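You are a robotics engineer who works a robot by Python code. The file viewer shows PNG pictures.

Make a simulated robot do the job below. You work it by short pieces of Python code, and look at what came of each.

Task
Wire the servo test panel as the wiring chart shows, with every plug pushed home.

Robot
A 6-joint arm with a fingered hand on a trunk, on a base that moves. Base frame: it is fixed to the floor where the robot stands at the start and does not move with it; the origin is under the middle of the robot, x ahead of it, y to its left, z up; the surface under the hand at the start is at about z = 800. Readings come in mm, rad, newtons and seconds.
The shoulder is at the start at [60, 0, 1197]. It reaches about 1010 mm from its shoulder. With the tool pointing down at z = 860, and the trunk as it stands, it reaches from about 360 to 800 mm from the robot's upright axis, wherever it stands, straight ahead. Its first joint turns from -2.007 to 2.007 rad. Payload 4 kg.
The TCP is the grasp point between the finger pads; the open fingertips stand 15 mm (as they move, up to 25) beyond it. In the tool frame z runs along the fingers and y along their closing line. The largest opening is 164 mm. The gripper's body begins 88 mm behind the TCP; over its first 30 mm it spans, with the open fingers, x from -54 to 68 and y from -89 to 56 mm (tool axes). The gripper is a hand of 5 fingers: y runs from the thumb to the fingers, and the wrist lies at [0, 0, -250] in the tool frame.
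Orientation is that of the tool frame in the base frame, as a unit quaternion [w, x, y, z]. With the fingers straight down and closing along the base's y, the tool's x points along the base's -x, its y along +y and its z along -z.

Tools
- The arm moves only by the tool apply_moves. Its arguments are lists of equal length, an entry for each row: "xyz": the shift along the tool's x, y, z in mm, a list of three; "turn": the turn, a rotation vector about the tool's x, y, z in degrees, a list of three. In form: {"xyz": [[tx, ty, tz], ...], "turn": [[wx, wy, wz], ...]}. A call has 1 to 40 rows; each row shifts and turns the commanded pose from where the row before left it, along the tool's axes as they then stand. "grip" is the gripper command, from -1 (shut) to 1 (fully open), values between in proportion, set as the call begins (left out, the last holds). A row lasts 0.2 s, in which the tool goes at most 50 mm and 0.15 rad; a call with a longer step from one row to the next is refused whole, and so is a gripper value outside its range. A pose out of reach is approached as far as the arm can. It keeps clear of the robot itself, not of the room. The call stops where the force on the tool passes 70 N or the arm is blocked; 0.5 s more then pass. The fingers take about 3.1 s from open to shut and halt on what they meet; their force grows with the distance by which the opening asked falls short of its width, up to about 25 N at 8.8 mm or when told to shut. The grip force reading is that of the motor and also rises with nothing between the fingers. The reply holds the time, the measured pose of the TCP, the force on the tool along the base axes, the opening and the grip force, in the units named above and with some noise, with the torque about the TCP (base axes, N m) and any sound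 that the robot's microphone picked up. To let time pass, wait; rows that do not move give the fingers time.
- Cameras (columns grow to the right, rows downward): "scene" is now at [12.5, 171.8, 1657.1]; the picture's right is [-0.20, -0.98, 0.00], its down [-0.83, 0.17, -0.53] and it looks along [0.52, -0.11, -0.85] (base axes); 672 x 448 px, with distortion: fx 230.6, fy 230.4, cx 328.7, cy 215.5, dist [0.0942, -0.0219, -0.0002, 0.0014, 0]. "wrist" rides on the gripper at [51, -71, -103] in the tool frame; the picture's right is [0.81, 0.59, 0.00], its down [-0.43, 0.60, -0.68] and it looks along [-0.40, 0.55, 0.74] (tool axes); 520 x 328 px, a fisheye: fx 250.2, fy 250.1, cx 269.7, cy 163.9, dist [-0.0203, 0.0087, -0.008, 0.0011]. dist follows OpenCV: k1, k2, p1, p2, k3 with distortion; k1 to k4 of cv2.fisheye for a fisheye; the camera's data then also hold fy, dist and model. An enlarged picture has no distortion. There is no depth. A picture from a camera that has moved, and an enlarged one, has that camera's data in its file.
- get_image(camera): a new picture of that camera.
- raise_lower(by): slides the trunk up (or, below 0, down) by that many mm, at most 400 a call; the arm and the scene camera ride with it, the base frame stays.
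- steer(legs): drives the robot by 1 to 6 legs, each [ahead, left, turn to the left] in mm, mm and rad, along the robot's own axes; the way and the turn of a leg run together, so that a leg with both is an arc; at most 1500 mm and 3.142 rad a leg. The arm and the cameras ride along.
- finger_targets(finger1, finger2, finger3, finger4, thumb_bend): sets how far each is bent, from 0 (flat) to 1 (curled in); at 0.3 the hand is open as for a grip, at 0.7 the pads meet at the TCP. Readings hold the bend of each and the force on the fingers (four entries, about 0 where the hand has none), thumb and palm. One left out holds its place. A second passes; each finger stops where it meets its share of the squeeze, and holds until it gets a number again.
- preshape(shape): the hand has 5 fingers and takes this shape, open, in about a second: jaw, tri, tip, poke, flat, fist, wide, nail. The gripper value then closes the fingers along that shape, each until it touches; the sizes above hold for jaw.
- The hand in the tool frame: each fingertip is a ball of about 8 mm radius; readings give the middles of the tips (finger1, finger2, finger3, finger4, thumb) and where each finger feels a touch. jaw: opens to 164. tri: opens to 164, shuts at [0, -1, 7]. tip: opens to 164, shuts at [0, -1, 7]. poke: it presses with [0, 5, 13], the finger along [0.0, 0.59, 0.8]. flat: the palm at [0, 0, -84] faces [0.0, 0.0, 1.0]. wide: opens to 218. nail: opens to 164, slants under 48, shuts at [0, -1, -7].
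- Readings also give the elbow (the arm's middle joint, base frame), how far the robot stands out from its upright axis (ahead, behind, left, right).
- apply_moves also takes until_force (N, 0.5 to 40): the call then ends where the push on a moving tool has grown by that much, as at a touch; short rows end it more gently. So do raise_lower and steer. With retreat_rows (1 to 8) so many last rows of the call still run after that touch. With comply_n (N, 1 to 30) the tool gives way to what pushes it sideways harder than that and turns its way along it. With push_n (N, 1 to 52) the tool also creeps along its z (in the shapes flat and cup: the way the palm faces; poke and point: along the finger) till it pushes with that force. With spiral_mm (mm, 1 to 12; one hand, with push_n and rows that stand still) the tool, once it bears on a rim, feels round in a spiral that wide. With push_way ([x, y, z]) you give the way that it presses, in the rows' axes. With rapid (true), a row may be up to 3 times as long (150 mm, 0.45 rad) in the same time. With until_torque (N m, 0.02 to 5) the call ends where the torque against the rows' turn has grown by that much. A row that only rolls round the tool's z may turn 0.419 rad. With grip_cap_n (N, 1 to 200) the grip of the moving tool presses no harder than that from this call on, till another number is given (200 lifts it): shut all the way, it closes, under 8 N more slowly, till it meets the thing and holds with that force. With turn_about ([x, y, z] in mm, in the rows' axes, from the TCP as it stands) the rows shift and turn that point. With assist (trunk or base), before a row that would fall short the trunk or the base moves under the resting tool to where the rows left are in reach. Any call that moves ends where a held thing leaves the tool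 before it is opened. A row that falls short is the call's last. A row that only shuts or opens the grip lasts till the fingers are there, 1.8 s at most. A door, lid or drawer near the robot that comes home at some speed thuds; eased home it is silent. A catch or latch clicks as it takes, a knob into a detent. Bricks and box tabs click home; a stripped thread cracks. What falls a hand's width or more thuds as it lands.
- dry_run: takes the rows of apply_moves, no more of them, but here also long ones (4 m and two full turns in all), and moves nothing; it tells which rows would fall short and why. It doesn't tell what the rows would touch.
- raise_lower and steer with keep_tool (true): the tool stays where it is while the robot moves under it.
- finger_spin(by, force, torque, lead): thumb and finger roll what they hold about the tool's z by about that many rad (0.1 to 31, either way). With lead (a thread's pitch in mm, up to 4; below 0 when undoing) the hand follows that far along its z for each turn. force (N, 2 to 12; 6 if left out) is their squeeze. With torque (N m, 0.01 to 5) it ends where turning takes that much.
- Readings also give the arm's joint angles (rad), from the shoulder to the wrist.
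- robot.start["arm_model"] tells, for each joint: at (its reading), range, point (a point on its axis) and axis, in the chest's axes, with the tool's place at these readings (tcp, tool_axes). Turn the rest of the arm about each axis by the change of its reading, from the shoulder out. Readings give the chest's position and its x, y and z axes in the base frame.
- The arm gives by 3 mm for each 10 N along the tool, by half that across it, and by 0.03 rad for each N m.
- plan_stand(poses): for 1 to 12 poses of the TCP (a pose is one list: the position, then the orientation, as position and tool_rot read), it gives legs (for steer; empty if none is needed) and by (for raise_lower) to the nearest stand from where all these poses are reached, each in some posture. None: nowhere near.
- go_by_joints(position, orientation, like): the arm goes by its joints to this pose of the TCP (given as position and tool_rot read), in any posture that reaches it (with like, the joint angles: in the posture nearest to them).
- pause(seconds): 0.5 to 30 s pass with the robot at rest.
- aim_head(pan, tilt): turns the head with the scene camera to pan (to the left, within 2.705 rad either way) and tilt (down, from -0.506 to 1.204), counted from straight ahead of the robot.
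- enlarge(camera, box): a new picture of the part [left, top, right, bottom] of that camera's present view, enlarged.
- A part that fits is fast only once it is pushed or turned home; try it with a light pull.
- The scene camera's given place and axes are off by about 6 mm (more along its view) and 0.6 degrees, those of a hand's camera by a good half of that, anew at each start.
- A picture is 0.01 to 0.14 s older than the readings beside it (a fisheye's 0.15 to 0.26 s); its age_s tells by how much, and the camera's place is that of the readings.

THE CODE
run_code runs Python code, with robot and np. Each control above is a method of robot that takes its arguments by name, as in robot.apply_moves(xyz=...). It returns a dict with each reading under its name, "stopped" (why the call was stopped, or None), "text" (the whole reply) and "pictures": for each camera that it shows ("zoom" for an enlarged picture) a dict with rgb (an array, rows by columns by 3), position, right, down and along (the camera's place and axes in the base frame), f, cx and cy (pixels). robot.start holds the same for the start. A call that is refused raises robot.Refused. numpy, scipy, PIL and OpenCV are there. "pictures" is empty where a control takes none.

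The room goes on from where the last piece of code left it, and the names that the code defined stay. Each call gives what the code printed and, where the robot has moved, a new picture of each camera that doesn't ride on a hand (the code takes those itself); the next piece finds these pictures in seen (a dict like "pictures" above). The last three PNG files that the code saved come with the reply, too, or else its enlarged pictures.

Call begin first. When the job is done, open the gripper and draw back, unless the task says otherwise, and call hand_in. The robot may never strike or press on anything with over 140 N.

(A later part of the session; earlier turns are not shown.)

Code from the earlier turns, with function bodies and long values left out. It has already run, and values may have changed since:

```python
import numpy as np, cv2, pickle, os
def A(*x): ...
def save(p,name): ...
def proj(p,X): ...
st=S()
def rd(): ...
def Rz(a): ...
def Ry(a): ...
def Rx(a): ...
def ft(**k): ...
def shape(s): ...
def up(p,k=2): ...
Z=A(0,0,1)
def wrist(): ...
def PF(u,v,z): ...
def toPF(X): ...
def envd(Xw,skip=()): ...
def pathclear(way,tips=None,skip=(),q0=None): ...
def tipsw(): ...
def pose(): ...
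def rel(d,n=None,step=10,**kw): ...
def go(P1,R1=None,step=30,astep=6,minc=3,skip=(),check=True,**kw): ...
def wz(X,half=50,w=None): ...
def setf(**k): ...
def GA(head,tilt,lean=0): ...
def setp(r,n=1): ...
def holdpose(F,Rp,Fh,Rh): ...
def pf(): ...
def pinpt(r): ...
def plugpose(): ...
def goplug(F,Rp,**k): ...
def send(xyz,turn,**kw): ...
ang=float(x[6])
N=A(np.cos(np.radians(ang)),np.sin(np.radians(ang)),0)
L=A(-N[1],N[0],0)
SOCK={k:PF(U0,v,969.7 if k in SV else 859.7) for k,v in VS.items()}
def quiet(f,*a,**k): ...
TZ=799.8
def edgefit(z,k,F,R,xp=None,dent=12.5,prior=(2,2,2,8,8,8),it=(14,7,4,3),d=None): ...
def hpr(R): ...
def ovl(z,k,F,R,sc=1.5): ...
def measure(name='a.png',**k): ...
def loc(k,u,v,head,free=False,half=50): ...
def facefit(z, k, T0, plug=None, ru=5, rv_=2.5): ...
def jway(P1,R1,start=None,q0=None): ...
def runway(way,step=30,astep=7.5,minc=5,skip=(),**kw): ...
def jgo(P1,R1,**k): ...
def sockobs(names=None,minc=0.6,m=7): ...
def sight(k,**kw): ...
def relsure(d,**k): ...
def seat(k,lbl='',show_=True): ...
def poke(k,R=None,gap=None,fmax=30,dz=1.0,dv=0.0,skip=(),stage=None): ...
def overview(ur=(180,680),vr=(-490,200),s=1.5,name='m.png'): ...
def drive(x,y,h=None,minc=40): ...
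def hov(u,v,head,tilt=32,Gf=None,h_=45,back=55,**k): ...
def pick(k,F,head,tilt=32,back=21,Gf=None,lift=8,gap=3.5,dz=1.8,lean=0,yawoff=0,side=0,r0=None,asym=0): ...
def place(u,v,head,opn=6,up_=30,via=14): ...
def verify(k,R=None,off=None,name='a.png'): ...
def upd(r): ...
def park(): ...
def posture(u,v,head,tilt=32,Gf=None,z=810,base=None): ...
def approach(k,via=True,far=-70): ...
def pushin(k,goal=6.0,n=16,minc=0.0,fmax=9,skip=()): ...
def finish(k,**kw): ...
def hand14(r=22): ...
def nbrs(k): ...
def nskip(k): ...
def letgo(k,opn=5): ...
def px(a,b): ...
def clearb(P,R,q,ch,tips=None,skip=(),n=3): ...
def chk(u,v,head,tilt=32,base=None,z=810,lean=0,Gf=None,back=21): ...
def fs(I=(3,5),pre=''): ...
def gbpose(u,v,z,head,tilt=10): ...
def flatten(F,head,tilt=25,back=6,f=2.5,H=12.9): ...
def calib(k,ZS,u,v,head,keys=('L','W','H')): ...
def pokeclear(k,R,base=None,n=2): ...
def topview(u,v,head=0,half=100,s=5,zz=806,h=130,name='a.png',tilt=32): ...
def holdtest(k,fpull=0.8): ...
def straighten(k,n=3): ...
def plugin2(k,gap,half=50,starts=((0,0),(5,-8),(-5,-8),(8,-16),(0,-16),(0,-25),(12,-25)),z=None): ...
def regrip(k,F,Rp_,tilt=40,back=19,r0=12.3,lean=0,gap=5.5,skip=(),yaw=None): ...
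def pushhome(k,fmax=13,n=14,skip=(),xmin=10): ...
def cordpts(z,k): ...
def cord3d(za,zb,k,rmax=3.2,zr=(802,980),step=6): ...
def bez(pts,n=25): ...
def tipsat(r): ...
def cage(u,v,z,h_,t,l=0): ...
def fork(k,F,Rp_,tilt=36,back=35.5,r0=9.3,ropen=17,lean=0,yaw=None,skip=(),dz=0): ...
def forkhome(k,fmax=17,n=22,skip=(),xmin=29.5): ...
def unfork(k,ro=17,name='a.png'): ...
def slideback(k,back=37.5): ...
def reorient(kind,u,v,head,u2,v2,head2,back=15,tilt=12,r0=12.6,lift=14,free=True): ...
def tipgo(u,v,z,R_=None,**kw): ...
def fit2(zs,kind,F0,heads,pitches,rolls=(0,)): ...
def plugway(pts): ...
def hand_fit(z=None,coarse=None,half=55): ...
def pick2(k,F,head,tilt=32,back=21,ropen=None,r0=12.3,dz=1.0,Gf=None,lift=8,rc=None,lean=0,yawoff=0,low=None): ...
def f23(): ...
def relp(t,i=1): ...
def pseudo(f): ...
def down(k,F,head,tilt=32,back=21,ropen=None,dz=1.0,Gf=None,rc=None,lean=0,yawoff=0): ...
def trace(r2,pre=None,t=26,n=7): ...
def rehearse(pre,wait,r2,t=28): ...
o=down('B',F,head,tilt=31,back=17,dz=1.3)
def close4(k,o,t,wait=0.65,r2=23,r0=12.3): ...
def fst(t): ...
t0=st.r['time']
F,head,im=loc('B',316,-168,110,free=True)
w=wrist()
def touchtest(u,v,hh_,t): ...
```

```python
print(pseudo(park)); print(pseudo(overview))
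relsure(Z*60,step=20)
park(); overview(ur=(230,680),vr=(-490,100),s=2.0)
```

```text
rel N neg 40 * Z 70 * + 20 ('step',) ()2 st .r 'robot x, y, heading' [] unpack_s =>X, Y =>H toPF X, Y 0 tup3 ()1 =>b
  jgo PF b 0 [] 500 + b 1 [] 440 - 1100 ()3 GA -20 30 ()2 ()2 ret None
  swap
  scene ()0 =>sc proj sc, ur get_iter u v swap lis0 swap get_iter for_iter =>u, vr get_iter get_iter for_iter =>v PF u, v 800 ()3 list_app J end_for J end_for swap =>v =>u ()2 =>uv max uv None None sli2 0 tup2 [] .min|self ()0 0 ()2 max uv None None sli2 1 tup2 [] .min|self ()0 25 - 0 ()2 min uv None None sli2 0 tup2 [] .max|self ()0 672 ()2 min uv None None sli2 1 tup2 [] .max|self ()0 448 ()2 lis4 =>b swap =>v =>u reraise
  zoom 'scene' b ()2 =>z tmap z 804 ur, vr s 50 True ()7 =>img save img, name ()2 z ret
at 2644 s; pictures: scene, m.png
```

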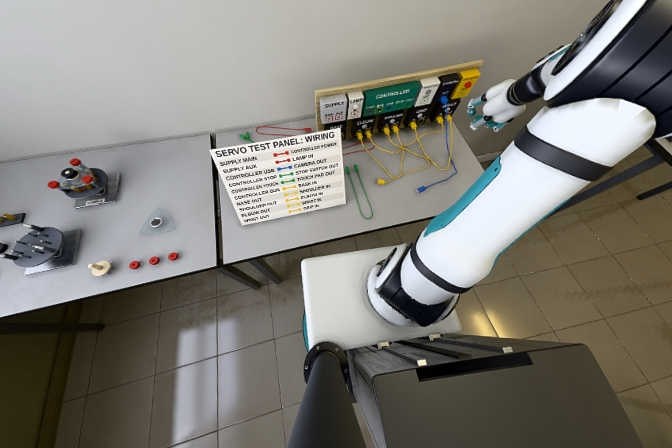

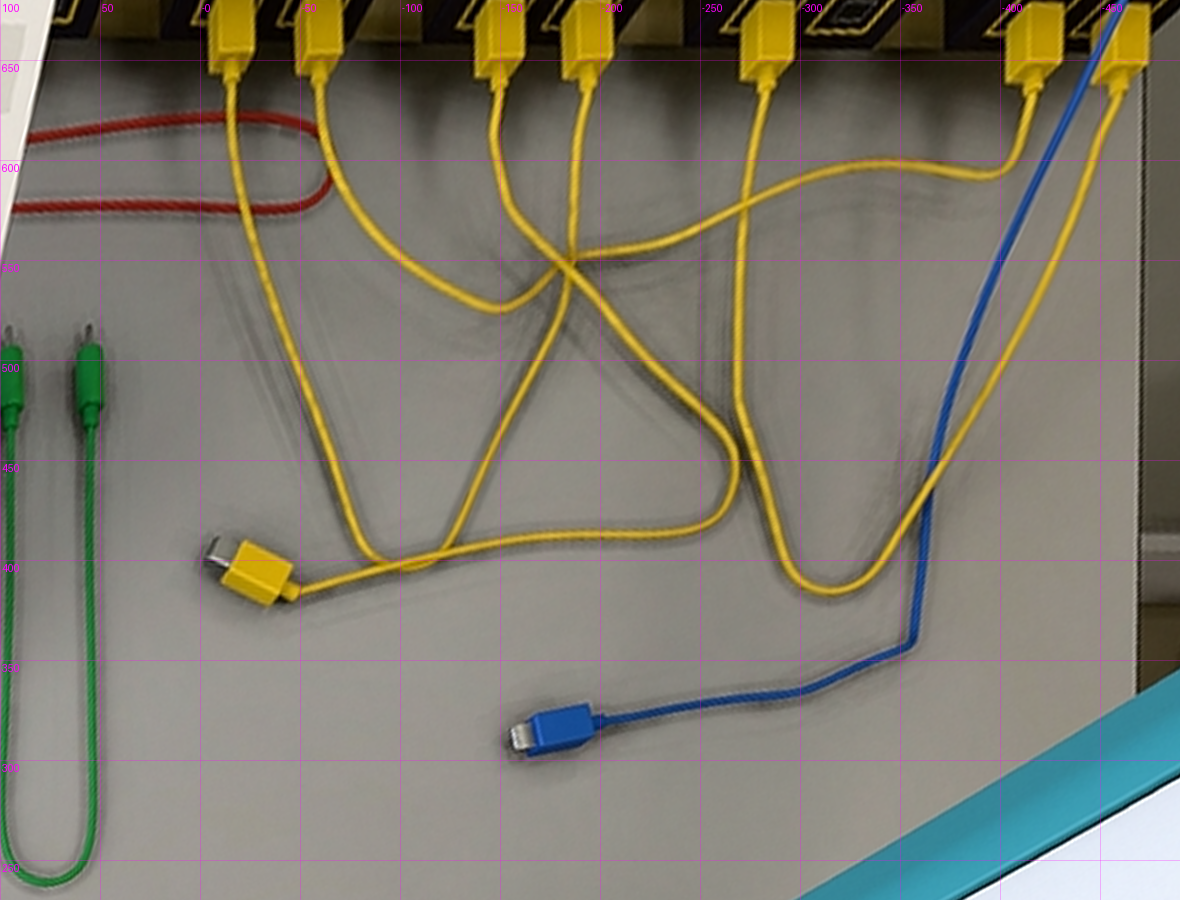

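```python
hov(315,-168,102,tilt=30)
F,head,im=loc('B',314.8,-168.3,102,free=True)
o=down('B',F,head,tilt=30,back=16.5,dz=0.9)
if o:
    setp(12.3); fst(30); rd(); fst(30)
    P,R=pose(); st.k='B'; st.Rh=R.T@o[1]; st.Fh=R.T@(o[0]-P)
    relsure(Z*10,step=3); rd(); fst(30)
    im=measure()
```

```text
Traceback (most recent call last):
  File "code245", line 2, in <module>
    hov(315,-168,102,tilt=30)
    ~~~^^^^^^^^^^^^^^^^^^^^^^
  File "code86", line 4, in hov
    if np.linalg.norm(P-P0)>120: jgo(P+Z*max(40,min(120,P0[2]-P[2])),R,**k)
                                 ~~~^^^^^^^^^^^^^^^^^^^^^^^^^^^^^^^^^^^^^^^
Exception: no posture -0.016208323069729413 [0.8  0.87 0.   1.32 0.23 1.43 0.39]
at 2644 s; pictures: none, as the robot has not moved
```

```python
hov(315,-168,60,tilt=28,h_=60)
hov(315,-168,102,tilt=30)
F,head,im=loc('B',314.8,-168.3,102,free=True)
o=down('B',F,head,tilt=30,back=16.5,dz=0.9)
if o:
    setp(12.3); fst(30); rd(); fst(30)
    P,R=pose(); st.k='B'; st.Rh=R.T@o[1]; st.Fh=R.T@(o[0]-P)
    relsure(Z*10,step=3); rd(); fst(30)
    im=measure()
```

```text
loc [ 314.   -168.    804.29] [102.06   0.25   0.47] 277 0.026
touch z [811.5 813.2] (0.0, 0.0) pre [17.32  0.01 -6.03] 280 0.037
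[7.9, 0.1, 0.1, 8.0] [ 8.3 21.2  4.3] [-7.7 21.3  5.6] [13.9, -4.1, 9.4] [-14.1, -3.2, 9.5] [-0.05, 0.27, 2.0]
[7.7, 0.0, 0.0, 7.8] [ 8.3 21.2  4.3] [-7.7 21.3  5.6] [13.9, -4.1, 9.4] [-14.1, -3.2, 9.5] [-0.18, 0.41, 3.81]
[6.6, 0.0, 0.0, 6.6] [ 8.3 21.2  4.3] [-7.7 21.3  5.6] [14.2, -3.5, 9.4] [-14.4, -3.1, 8.8] [0.1, 0.03, -0.27]
plug [ 314.68 -167.83  813.13] hpr [102.14   0.62   0.83] from pinch [15.65 -0.01 -6.22] n 118 0.017 F (6.6, 6.6)
at 2661 s; pictures: scene, a.png
```

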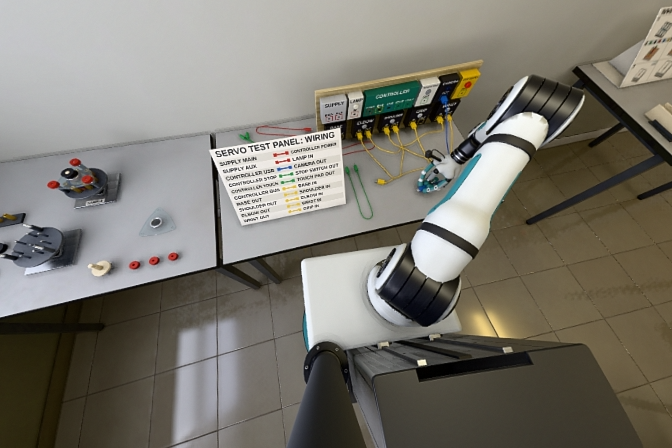

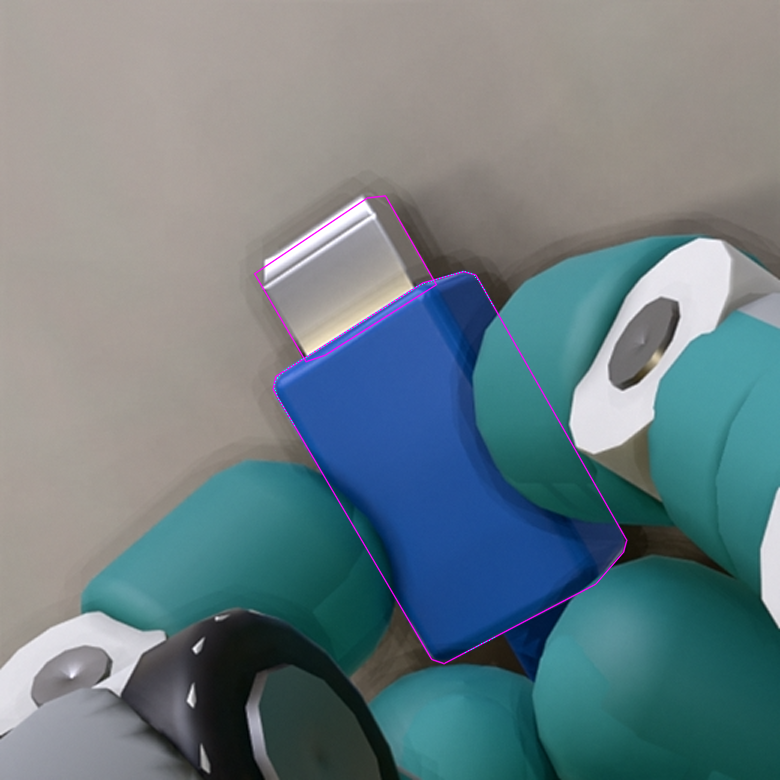

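```python
r=quiet(rel,-Z*12,step=1.0,until_force=1.5); rd()
print(st.r.get('touch'), st.r['finger forces'])
setp(20); rd(); print(st.r.get('touch'), st.r['finger forces'],[round(toPF(x)[2]-TZ,1) for x in tipsw()])
r=quiet(rel,-Z*4,step=0.7,until_force=1.5); rd(); print(st.r.get('touch'), st.r['finger forces'],[round(toPF(x)[2]-TZ,1) for x in tipsw()])
relsure(Z*40,step=12)
print(pseudo(envd))
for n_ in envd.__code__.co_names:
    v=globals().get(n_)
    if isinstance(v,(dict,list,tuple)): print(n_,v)
```

```text
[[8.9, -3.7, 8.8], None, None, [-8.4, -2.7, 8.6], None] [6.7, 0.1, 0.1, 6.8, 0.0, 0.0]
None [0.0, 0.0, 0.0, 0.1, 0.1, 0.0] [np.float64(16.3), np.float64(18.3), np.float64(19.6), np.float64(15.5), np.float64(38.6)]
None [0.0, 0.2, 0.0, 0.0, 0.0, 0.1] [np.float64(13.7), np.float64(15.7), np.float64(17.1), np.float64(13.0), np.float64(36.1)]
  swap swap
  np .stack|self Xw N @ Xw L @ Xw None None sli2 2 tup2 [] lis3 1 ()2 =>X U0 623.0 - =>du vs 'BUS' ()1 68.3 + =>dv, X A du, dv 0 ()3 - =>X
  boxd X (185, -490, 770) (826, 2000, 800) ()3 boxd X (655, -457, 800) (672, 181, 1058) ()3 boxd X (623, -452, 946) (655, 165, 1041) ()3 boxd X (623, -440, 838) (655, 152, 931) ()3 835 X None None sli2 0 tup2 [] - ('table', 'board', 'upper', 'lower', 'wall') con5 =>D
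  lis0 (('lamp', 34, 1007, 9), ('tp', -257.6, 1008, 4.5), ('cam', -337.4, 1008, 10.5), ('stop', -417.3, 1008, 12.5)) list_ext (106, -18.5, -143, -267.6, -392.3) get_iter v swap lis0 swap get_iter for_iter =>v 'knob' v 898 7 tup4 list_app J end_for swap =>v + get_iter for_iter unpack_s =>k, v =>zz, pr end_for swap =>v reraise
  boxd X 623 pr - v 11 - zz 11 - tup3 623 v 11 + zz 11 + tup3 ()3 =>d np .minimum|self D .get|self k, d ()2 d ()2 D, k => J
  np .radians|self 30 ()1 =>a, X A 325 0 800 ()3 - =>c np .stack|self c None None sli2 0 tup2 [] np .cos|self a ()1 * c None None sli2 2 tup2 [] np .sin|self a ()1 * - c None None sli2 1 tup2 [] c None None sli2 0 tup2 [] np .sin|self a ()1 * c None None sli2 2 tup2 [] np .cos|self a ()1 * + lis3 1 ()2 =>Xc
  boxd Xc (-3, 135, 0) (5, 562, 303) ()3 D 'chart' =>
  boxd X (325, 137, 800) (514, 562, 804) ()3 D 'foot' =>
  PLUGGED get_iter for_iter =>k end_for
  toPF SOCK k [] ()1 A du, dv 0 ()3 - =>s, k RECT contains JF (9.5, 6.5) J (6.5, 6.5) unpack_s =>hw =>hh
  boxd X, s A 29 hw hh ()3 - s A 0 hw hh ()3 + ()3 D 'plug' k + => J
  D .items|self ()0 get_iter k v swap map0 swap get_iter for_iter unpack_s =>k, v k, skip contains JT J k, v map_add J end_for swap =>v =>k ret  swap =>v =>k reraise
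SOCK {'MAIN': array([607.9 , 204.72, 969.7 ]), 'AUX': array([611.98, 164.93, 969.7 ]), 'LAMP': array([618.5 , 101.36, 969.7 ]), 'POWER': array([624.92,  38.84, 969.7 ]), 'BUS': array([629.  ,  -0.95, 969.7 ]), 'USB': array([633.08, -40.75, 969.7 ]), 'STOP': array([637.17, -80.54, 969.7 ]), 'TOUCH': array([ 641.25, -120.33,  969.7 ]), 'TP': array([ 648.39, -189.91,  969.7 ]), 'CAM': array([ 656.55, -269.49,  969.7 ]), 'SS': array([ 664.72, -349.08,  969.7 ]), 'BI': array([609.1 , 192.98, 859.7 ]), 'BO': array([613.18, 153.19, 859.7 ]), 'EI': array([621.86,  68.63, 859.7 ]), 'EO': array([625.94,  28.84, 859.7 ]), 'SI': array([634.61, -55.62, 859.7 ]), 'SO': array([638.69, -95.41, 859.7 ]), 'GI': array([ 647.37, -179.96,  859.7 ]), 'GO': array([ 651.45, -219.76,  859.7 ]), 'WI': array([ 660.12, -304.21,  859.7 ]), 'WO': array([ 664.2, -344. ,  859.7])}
at 2669 s; pictures: scene
```

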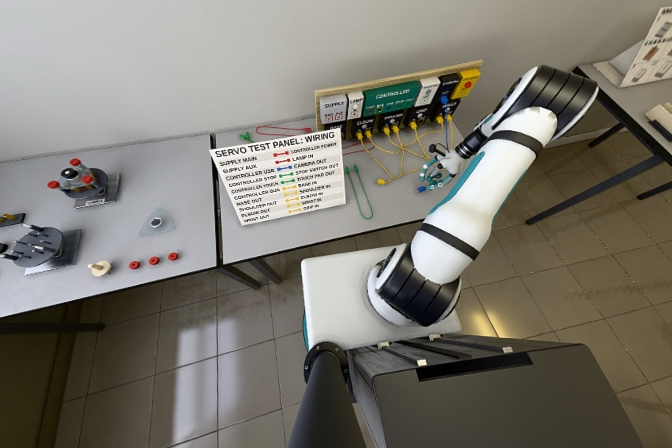

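```python
relsure(Z*25,step=12); hand14(22)
hov(315,-168,102,tilt=30)
F,head,im=loc('B',314.8,-168,102,free=True)
o=down('B',F,head,tilt=30,back=23,dz=1.0)
def grab(k,o,r0,t=30,lift=10):
    setp(r0); fst(t); rd(); fst(t)
    P,R=pose(); st.k=k; st.Rh=R.T@o[1]; st.Fh=R.T@(o[0]-P)
    relsure(Z*lift,step=3); rd(); fst(t); rd(); fst(t)
    return measure()
if o: im=grab('B',o,10.3)
```

```text
loc [ 314.63 -167.37  804.98] [101.64   0.16   0.68] 278 0.014
touch z [808.8 808.7] (0.0, 0.6) pre [22.7  -0.27 -4.15] 286 0.02
[9.2, 0.0, 0.0, 11.4] [16.2 43.3 20.8] [-16.4  42.9  21.3] [13.7, -4.3, 9.4] [-15.1, -3.8, 9.7] [-0.33, -0.08, 3.59]
[9.0, 0.0, 0.1, 12.6] [16.2 43.3 20.8] [-16.4  42.9  21.3] [13.8, -2.5, 9.1] [-15.1, -3.8, 9.7] [-1.27, 0.59, 7.4]
[7.1, 0.0, 0.1, 7.1] [16.2 43.3 20.8] [-16.4  42.9  21.3] [13.9, -1.7, 8.9] [-14.3, -0.8, 8.7] [0.38, -0.25, -0.35]
[7.1, 0.0, 0.1, 7.1] [16.2 43.3 20.8] [-16.4  42.9  21.3] [13.9, -1.7, 8.9] [-14.3, -0.8, 8.7] [0.18, 0.11, -0.1]
plug [ 314.57 -169.83  811.19] hpr [102.71   1.77  -1.31] from pinch [23.54  0.25 -4.44] n 184 0.014 F (7.1, 7.1)
at 2691 s; pictures: scene, a.png
```

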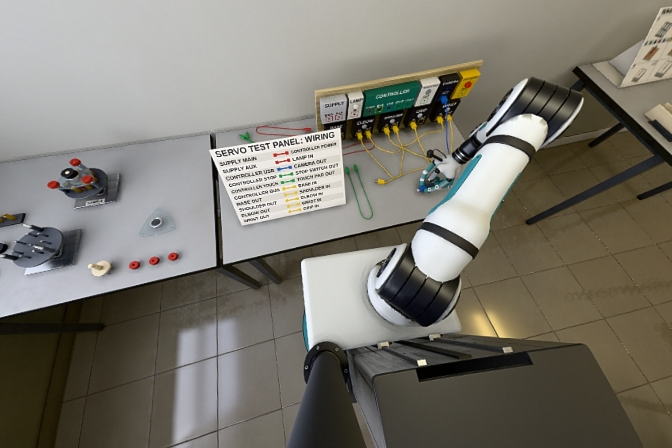

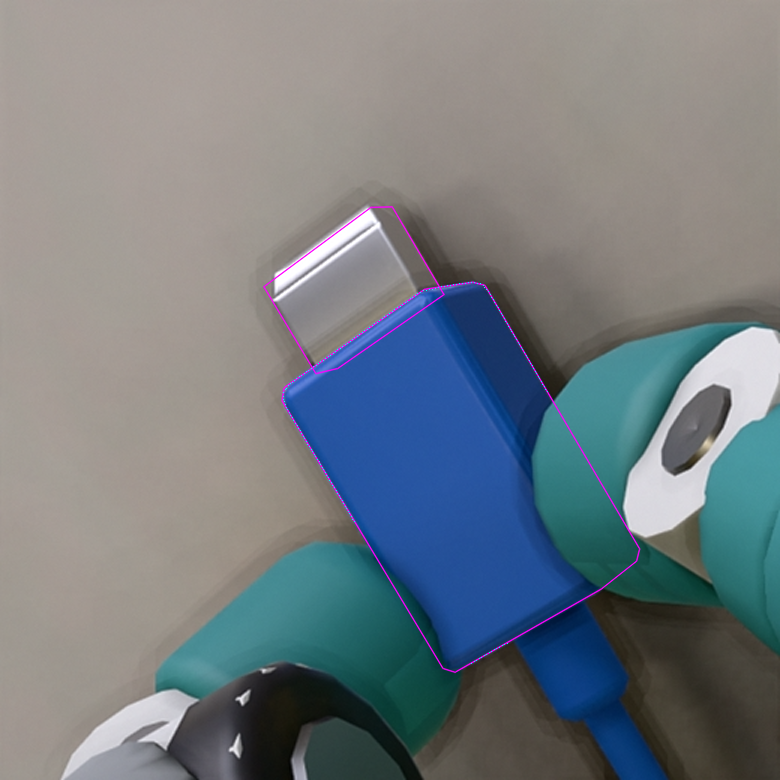

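```python
r=quiet(rel,-Z*12,step=1.0,until_force=1.5)
setp(20); relsure(Z*60,step=12)
for i in range(2): setf(f2=30,f3=30)
for i in range(2): setf(f2=19,f3=19)
rd(); rd(); print(st.r['fingertips'],relp(2,1),relp(2,2),relp(28,1),relp(28,2))
print(chk(315,-168,102,2,back=19))
hov(315,-168,102,tilt=3,back=35)
F,head,im=loc('B',314.8,-168,102,free=True); save(im,'b.png')
```

```text
[[18.9, -6.5, 7.4], [12.3, 15.3, 6.4], [-12.0, 16.2, 7.2], [-18.9, -5.7, 5.9], [0.1, 28.3, -40.3]] [12.3 19.9  0.7] [-12.   20.8  -0.1] [12.3 18.2 -8.1] [-12.   18.6  -9.2]
(0.76, array([0.66, 0.84, 0.  , 1.81, 0.04, 0.52, 0.58]), [(0.6, 'table', 'f3l2'), (222.3, 'plugSO', 'f1l0'), (225.3, 'plugSI', 'f1l0')])
loc [ 316.6  -171.37  805.33] [100.1    0.11   0.21] 257 0.018
at 2705 s; pictures: scene, b.png
```

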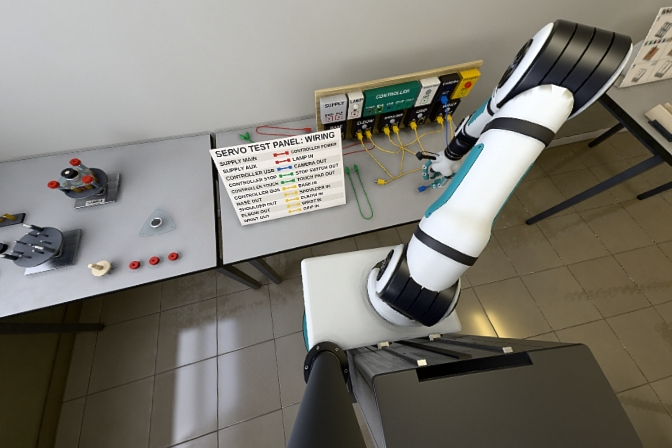

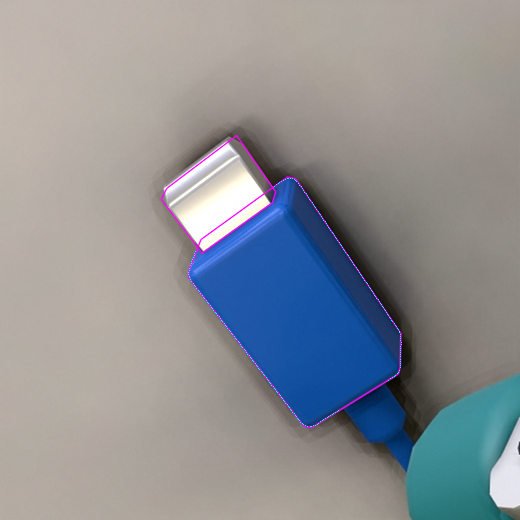

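```python
setf(f2=17.6,f3=17.6); rd(); rd(); print(st.r['fingertips'])
o=down('B',F,head,tilt=0,back=20,dz=0.9)
print(st.r['finger forces'],[round(toPF(x)[2]-TZ,1) for x in tipsw()])
if o: im=grab('B',o,12.0,t=0)
```

```text
[[18.9, -6.5, 7.4], [10.7, 15.4, 5.9], [-11.1, 14.7, 7.4], [-18.9, -5.7, 5.9], [0.1, 28.3, -40.3]]
touch z [807.9 809.1] (0.2, 0.0) pre [21.89  0.33 -4.12] 228 0.02
[0.0, 0.1, 0.0, 0.0, 0.0, 0.0] [np.float64(9.0), np.float64(10.1), np.float64(8.7), np.float64(10.2), np.float64(56.4)]
[7.9, 0.0, 0.0, 7.7] [10.7 20.   1.9] [-11.1  19.3   0.4] [14.5, -4.8, 8.6] [-13.7, -3.7, 8.0] [-0.11, 0.7, 1.79]
[7.8, 0.0, 0.1, 7.3] [10.7 20.   1.9] [-11.1  19.3   0.4] [13.2, -3.8, 7.9] [-13.7, -3.7, 8.0] [-0.12, 1.38, 2.19]
[7.2, 0.1, 0.0, 7.0] [10.7 20.   1.9] [-11.1  19.3   0.4] [13.2, -3.8, 7.9] [-13.7, -3.7, 8.0] [0.37, 0.48, -0.04]
[7.1, 0.0, 0.0, 6.9] [10.7 20.   1.9] [-11.1  19.3   0.4] [13.2, -3.8, 7.9] [-13.7, -3.7, 8.0] [-0.27, -0.04, -0.46]
plug [ 317.45 -172.58  813.47] hpr [97.28  0.54 -0.28] from pinch [19.1   0.25 -4.16] n 80 0.022 F (7.1, 6.9)
at 2718 s; pictures: scene, a.png
```

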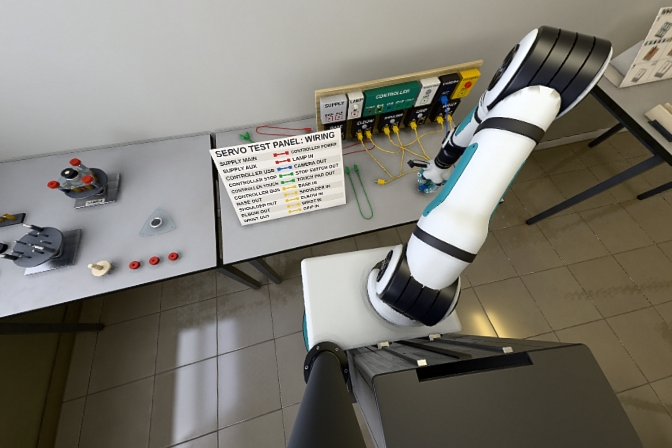

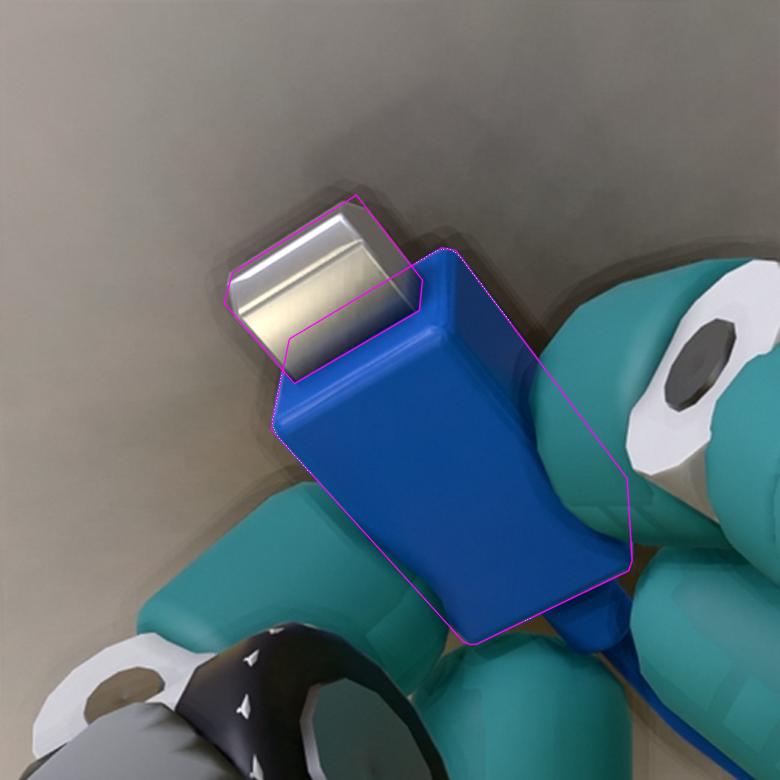

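```python
def pway(pts):
    return [pose()]+[holdpose(PF(u,v,z),Rz(ang+h_)@Ry(p),st.Fh,st.Rh) for u,v,z,h_,p in pts]
pts=[(322,-175,850,92,0),(335,-175,880,80,-5),(370,-172,905,62,-12),(420,-165,925,45,-18),(480,-158,935,22,-24),(550,-150,935,0,-28)]
print(pathclear(pway(pts)))
def carry(pts,fmax=1.6,**k):
    for p in pts:
        runway(pway([p]),step=12,astep=4,**k); rd()
        f=toPF(st.r['mean force']); print(p,'F',np.round(f,1),pf())
        if np.linalg.norm(f)>fmax or min(pf())<1.5: return False
    return True
print(carry(pts[:4]))
im=measure()
```

```text
{'q': array([0.49, 0.72, 0.  , 1.73, 0.79, 0.38, 1.82]), 'margin': 0.61, 'err': 0.0, 'dq': 0.11, 'clear': (27.4, 'table', 'f1l2')}
(322, -175, 850, 92, 0) F [ 0.3 -0.  -0.2] (7.1, 7.0)
(335, -175, 880, 80, -5) F [-0.1 -0.5  0.2] (7.1, 7.0)
(370, -172, 905, 62, -12) F [-0.1  0.2 -0.3] (7.0, 7.0)
(420, -165, 925, 45, -18) F [-0.1  0.1 -0.3] (7.0, 7.1)
True
plug [ 419.77 -165.03  924.93] hpr [ 44.74 -18.58   0.11] from pinch [18.89  0.54 -4.57] n 75 0.024 F (7.0, 7.1)
at 2726 s; pictures: scene, a.png
```

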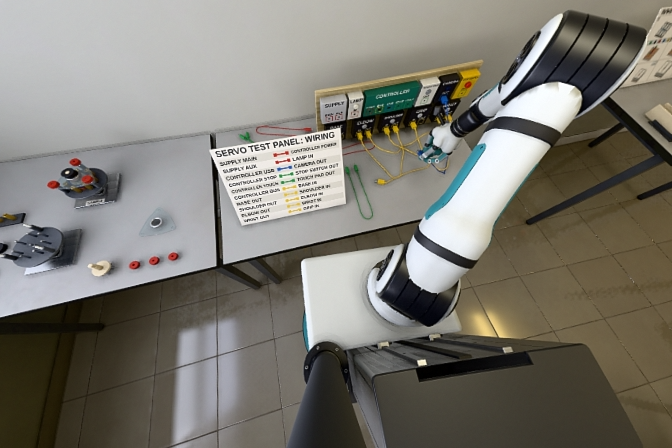

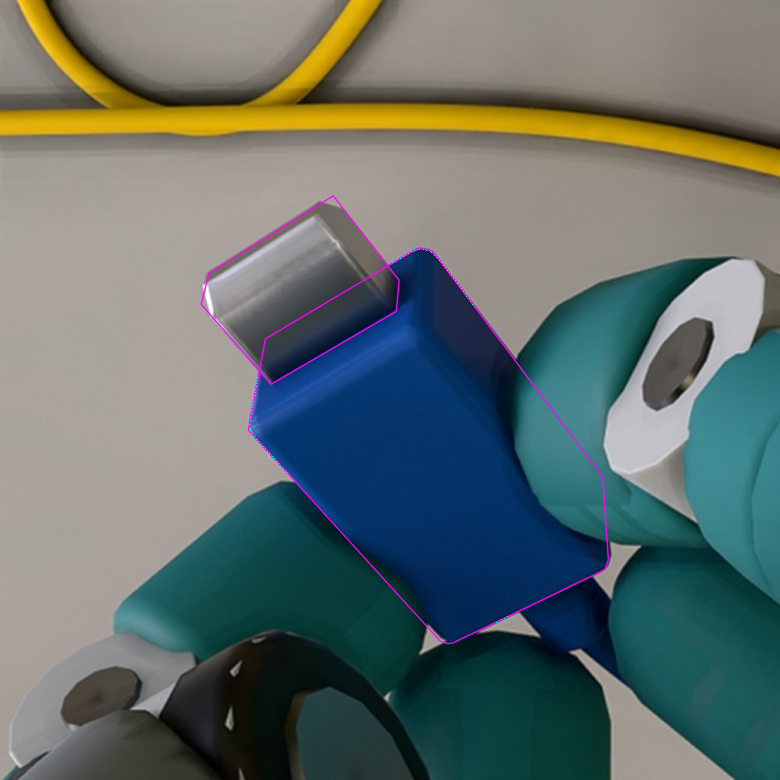

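```python
print(carry(pts[4:]+[(590,-150,935,0,-29)]))
sight('USB'); im=measure()
w=wrist(); save(up(w,2),'w.png')
print(pseudo(facefit))
```

```text
(480, -158, 935, 22, -24) F [ 0.2  0.1 -0.1] (7.0, 7.0)
(550, -150, 935, 0, -28) F [0.5 0.3 0.5] (7.0, 7.0)
(590, -150, 935, 0, -29) F [ 0.2 -0.1  0.2] (7.0, 7.0)
True
sight [ 0.95 -1.14  0.21] rms 0.04 POWER BUS STOP
plug [ 589.91 -149.59  934.95] hpr [ -0.08 -28.55   0.24] from pinch [19.26  0.77 -4.69] n 77 0.031 F (7.0, 7.0)
  swap swap
  cv2 .GaussianBlur|self z 'rgb' [] .astype|self np .float32 ()1 (0, 0) 0.7 ()3 =>img (0, 1.6, -1.6) get_iter o swap lis0 swap get_iter for_iter =>o ringpts o ()1 list_app J end_for =>ps =>o ps get_iter p swap lis0 swap get_iter for_iter =>p, p None None sli2 None 1 sli2 tup2 [] L * p None None sli2 1 None sli2 tup2 [] Z * + list_app J end_for swap =>p =>W3 swap =>o reraise swap =>p reraise
  np .zeros|self img .shape None 2 binary_s np .uint8 ()2 =>bad
  plug JN
  parts KIND k [] ()1 None 1 binary_s get_iter for_iter =>p cv2 .fillConvexPoly|self bad cv2 .convexHull|self proj z plug 0 [] p, plug 1 [] .T @ + ()2 .astype|self np .int32 ()1 ()1 1 ()3 J end_for
  cv2 .dilate|self bad np .ones|self (9, 9) np .uint8 ()2 ()2 =>bad
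  score z KIND k [] ()2 =>sc_
  T0 W3 bad sc_ z tup5 <fn> set_func =>ev
  max ev rv_ tup2 <fn> set_func np .arange|self ru neg ru 0.01 + 0.25 ()3 get_iter ()0 ()1 =>best
  max best ev tup2 <fn> set_func best 1 [] np .arange|self -0.3 0.31 0.06 ()3 + get_iter ()0 ()1 =>best
  best ret
at 2732 s; pictures: scene, a.png, w.png
```

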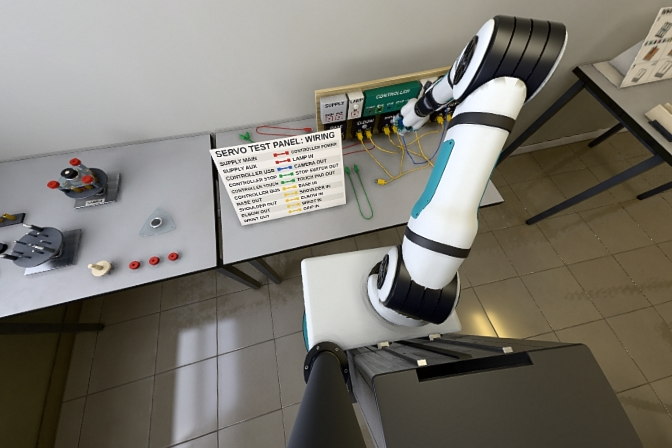

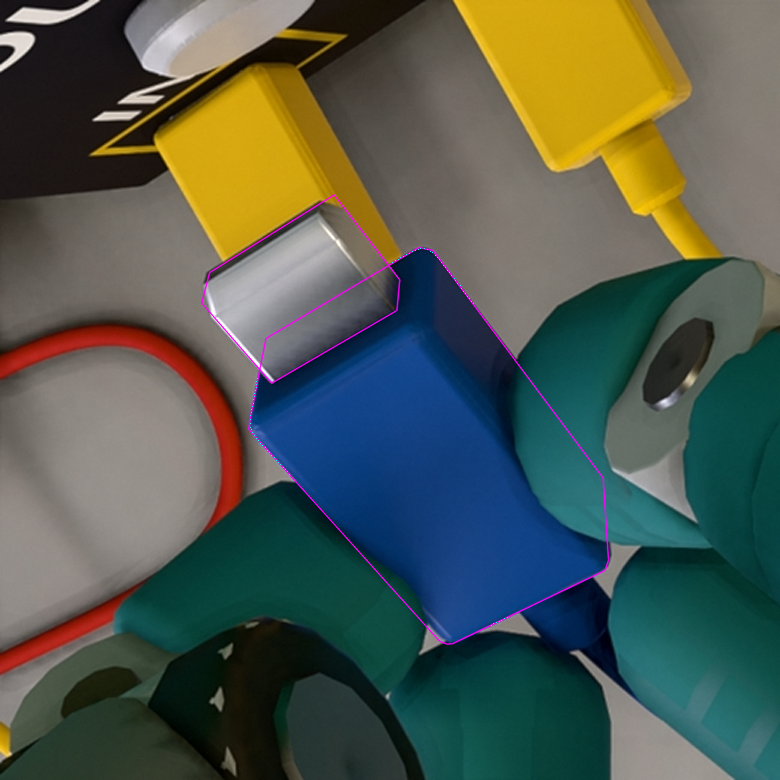

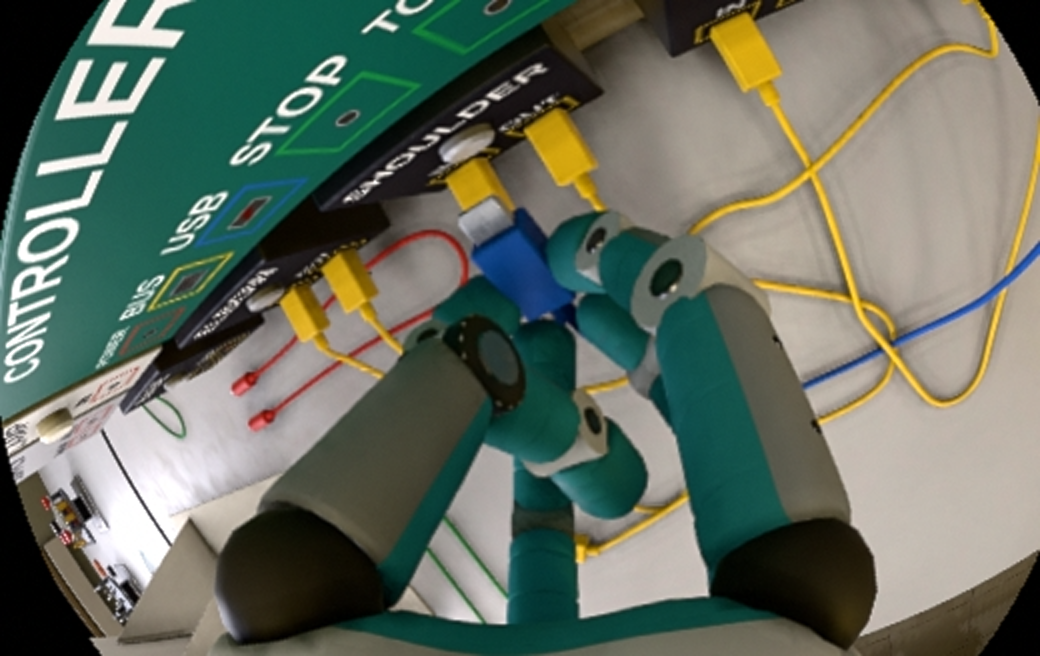

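```python
print(carry([(597,-79,937,0,-29)]))
sight('USB'); im=measure()
d=toPF(st.T-SOCK['USB'])
z=wz(PF(625.6,-79,945),60)
O=PF(625.6+d[0],d[1],d[2])
def facemap(z,O,vr,zr,s):
    vs_=np.arange(vr[1],vr[0],-1/s); zs_=np.arange(zr[1],zr[0],-1/s)
    V,Zz=np.meshgrid(vs_,zs_); X=O+V[...,None]*L+Zz[...,None]*Z
    uv=proj(z,X.reshape(-1,3)).reshape(V.shape+(2,)).astype(np.float32)
    img=cv2.remap(z['rgb'],uv[...,0],uv[...,1],cv2.INTER_LINEAR)
    for zz in range(int(zr[0]),int(zr[1]),5):
        y=int((zr[1]-zz)*s); cv2.line(img,(0,y),(14,y),(255,0,255),1); cv2.putText(img,str(zz),(16,y+4),0,0.4,(255,0,255))
    for vv in range(int(vr[0]),int(vr[1]),10):
        x=int((vr[1]-vv)*s); cv2.line(img,(x,0),(x,10),(255,0,255),1); cv2.putText(img,str(vv),(x-14,22),0,0.4,(255,0,255))
    return img
save(facemap(z,O,(-120,-40),(915,985),10),'m.png')
```

```text
(597, -79, 937, 0, -29) F [-0.3  0.1 -0.2] (6.9, 7.0)
True
sight [ 1.11 -0.46 -0.74] rms 0.04 LAMP POWER BUS USB
plug [596.84 -78.79 937.55] hpr [  0.1  -28.98  -0.03] from pinch [19.3   0.76 -4.59] n 76 0.029 F (6.9, 7.0)
at 2734 s; pictures: scene, a.png, m.png
```

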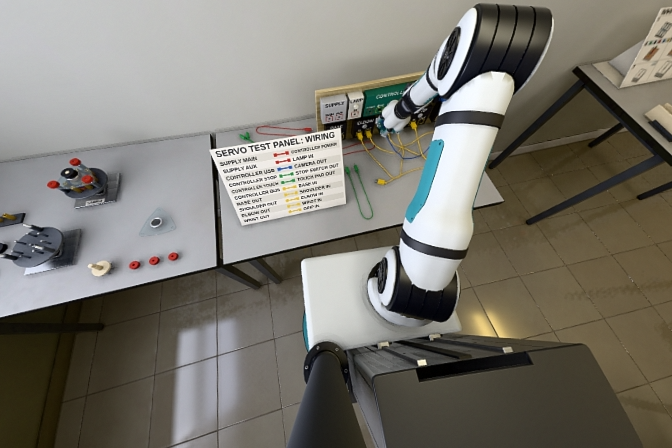

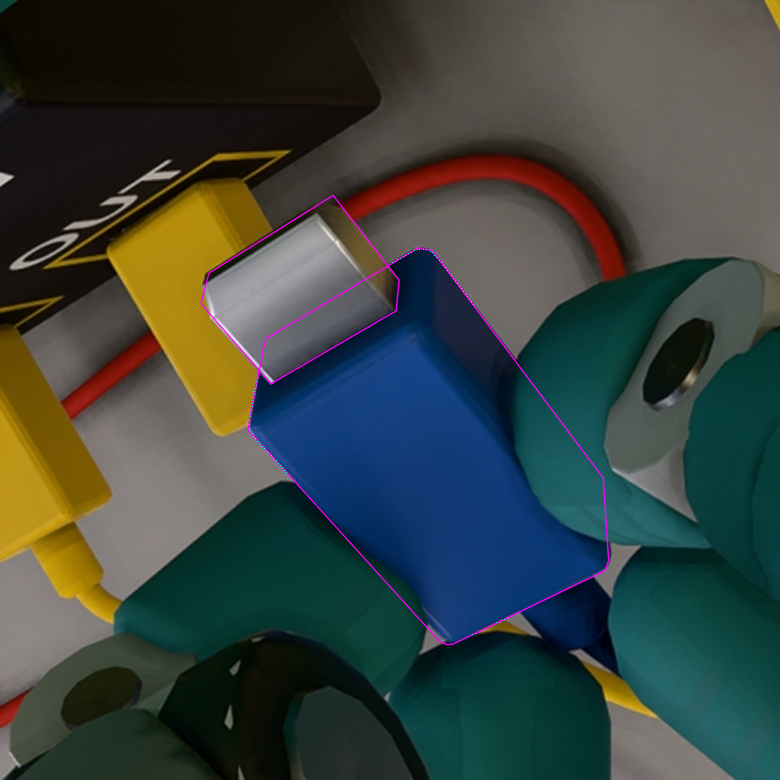

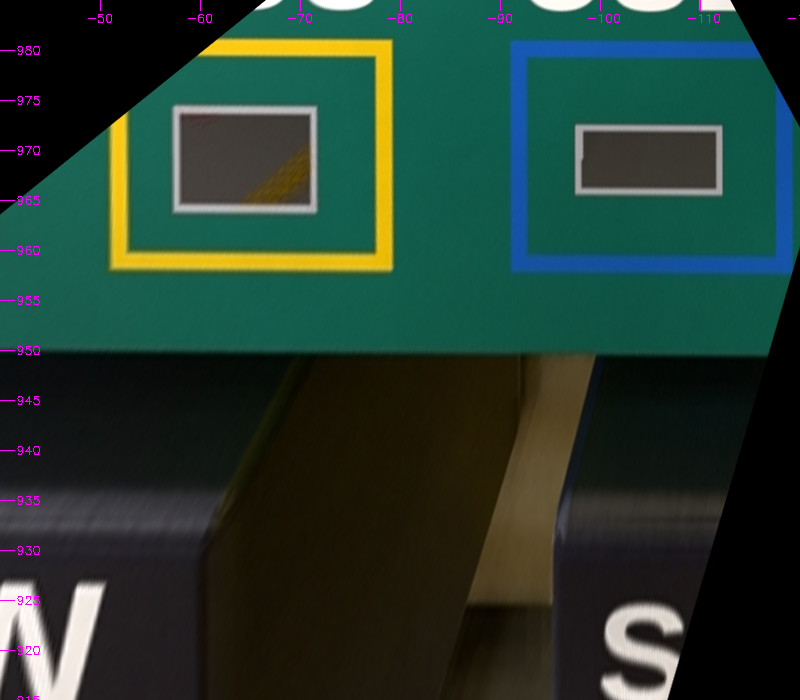

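```python
Uf=625.6+d[0]
Fp,Rp_=plugpose()
goplug(PF(612,-78.5,936.5),Rp_,step=5)
r=quiet(goplug,PF(Uf-1.2,-78.5,936.5),Rp_,step=2,minc=0,until_force=2.5); rd()
def tipinfo():
    F_,R_=hand_fit(); t=toPF(F_+R_@A(8.5,0,2.25))
    print('tip depth %.1f z %.1f'%(t[0]-Uf,t[2]),'hpr',hpr(R_),'rel',np.round(st.rel,1),'n',st.inf['n'],'F',np.round(toPF(st.r['mean force']),1),st.r['finger forces'][:4])
    return t,hpr(R_)
tipinfo()
for i in range(5):
    rel(Z*1.8,n=2,filt=0); rd(); t,e=tipinfo()
    if abs(toPF(st.r['mean force'])[2])>3 or st.rel[2]<-6.2: break
save(ovl(st.z,'B',*plugpose()),'a.png')
```

```text
tip depth 5.2 z 943.6 hpr [  0.74 -29.43   1.05] rel [19.8  0.1 -4. ] n 69 F [-0.1 -0.3 -0.1] [7.1, 0.0, 0.0, 7.0]
tip depth 5.1 z 945.6 hpr [  0.51 -29.63   1.24] rel [19.8  0.1 -3.9] n 65 F [-0.2 -0.4 -0.4] [7.1, 0.0, 0.0, 7.0]
tip depth 5.1 z 947.4 hpr [  0.54 -29.61   1.2 ] rel [19.8  0.1 -3.9] n 64 F [ 0.1  0.5 -0.1] [7.1, 0.0, 0.1, 7.0]
tip depth 5.3 z 948.8 hpr [  0.23 -28.69   1.35] rel [19.8  0.1 -3.9] n 64 F [-0.1 -0.2 -0.8] [7.0, 0.1, 0.1, 6.8]
tip depth 5.8 z 950.4 hpr [ -0.87 -25.54   4.33] rel [20.2 -0.6 -2.6] n 66 F [-0.2 -0.2 -0.9] [6.9, 0.1, 0.4, 6.5]
tip depth 6.2 z 949.7 hpr [ -0.49 -23.15   1.92] rel [19.6 -0.2 -3.9] n 65 F [-0.6 -0.2 -1. ] [6.9, 0.0, 0.5, 6.1]
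at 2743 s; pictures: scene, a.png
```

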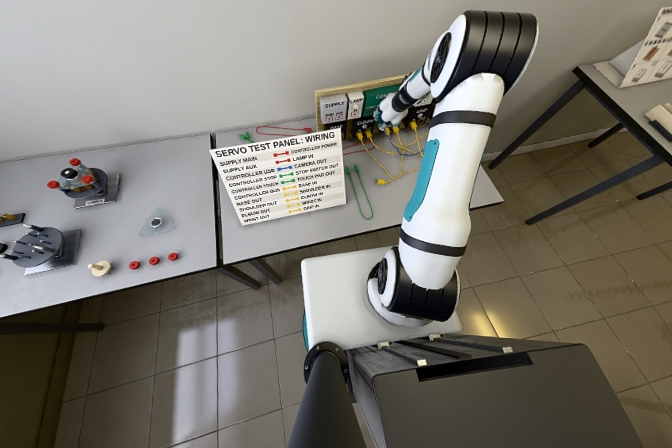

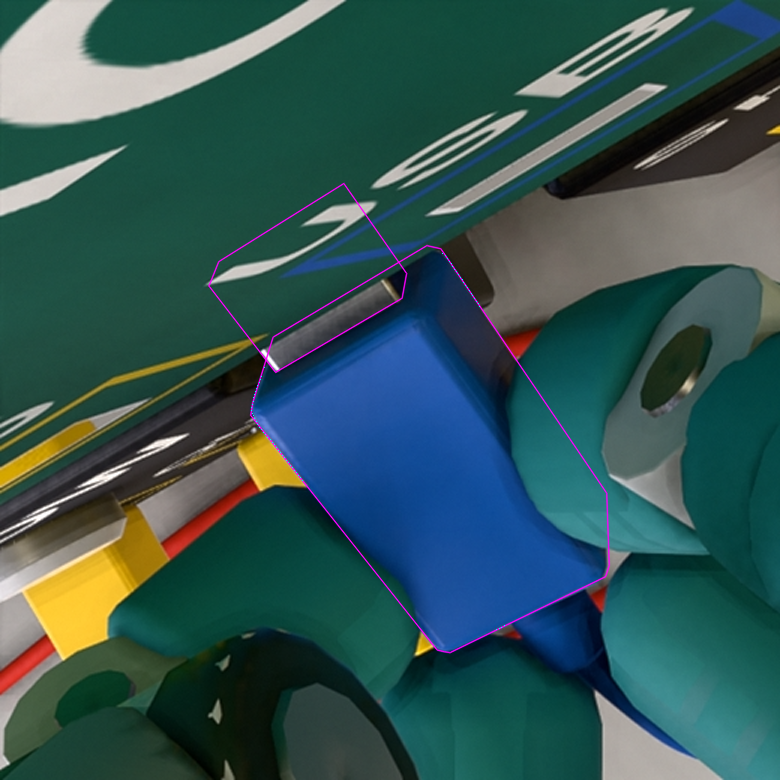

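```python
for i in range(9):
    rel(Z*1.6-N*np.clip(t[0]-Uf-6.2,0,0.5),n=2,filt=0); rd(); t,e=tipinfo()
    if abs(toPF(st.r['mean force'])[2])>3 or st.rel[2]<-6.2 or min(pf())<3.5 or e[1]>-2.5: break
save(ovl(st.z,'B',*plugpose()),'a.png')
```

```text
BAD FIT 46 0.013
tip depth 6.2 z 951.3 hpr [ -0.49 -23.15   1.92] rel [18.6  0.1 -4.2] n 46 F [-0.1 -0.  -0.3] [5.3, 0.2, 0.5, 4.9]
tip depth 6.7 z 950.9 hpr [  0.23 -15.32   3.96] rel [19.3 -1.5 -2.3] n 54 F [-0.   0.3 -0.5] [5.0, 0.3, 0.4, 5.3]
tip depth 6.7 z 946.1 hpr [ 2.75 -6.36 -2.53] rel [18.7 -0.3 -4.9] n 92 F [ 0.3 -0.4 -0.9] [5.4, 0.2, 0.2, 5.1]
tip depth 6.3 z 944.9 hpr [  0.06  -2.54 -17.74] rel [18.7  2.4 -5.2] n 104 F [-0.3 -0.  -1. ] [5.2, 0.1, 0.2, 5.2]
tip depth 6.2 z 944.1 hpr [ -0.93  -1.18 -22.77] rel [18.8  4.1 -6.3] n 104 F [-0.4 -0.3 -1.5] [5.4, 0.5, 0.0, 4.9]
at 2749 s; pictures: scene, a.png
```

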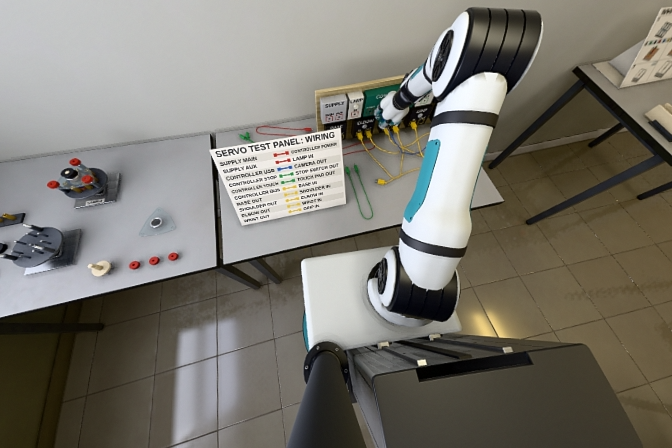

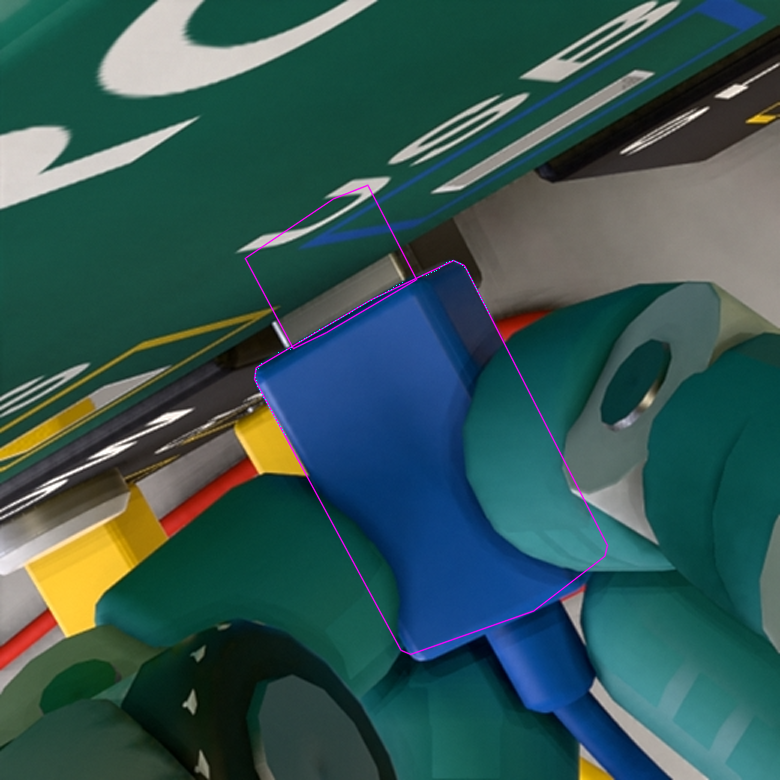

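```python
relsure(-Z*1.5,n=1,filt=0); relsure(-N*14,step=4); rd(); fst(29)
def refit(k=None,pitches=(0,-6,-12),rolls=(0,-10),head=0,xr=19,zr=-4.3,half=55):
    k=k or st.k; P,R=pose(); tp=st.r['fingertips']; pin=P+R@(A(tp[0])+A(tp[3]))/2
    R0=Rz(ang+head); z=wz(pin+R0@A(xr-8,0,zr),half); out=[]
    for p in pitches:
        for ro in rolls:
            Rp=R0@Ry(p)@Rx(ro); F0=pin+Rp@A(xr,0,zr)
            F_,R_,inf=edgefit(z,k,F0,Rp,prior=(3,3,3,10,10,10))
            print(p,ro,'->',hpr(R_),np.round(R_.T@(F_-pin),1),inf['n'],inf['rms']); out.append((inf['n']-300*inf['rms'],len(out),F_,R_,inf))
    _,_,F_,R_,inf=max(out); st.Fh=R.T@(F_-P); st.Rh=R.T@R_; st.z=z; st.inf=inf; st.rel=R_.T@(F_-pin)
    im=ovl(z,k,F_,R_); save(im,'a.png'); return F_,R_
refit();
```

```text
[5.4, 0.1, 0.3, 5.3] [11.7 17.9 -8.2] [-11.1  17.1  -9. ] [12.2, -3.5, 7.0] [-12.0, -4.3, 7.6] [0.22, 0.32, 0.05]
0 0 -> [ 0.07 -8.61  0.12] [18.5 -0.  -4.9] 73 0.032
0 -10 -> [ 0.06 -8.64  0.09] [18.5 -0.  -4.9] 73 0.032
-6 0 -> [ 0.04 -8.65  0.15] [18.5 -0.  -4.9] 73 0.031
-6 -10 -> [ 0.04 -8.66  0.13] [18.5 -0.  -4.9] 73 0.031
-12 0 -> [ 0.04 -8.67  0.19] [18.5 -0.  -4.9] 73 0.03
-12 -10 -> [ 0.04 -8.67  0.17] [18.5 -0.  -4.9] 73 0.029
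at 2752 s; pictures: scene, a.png
```

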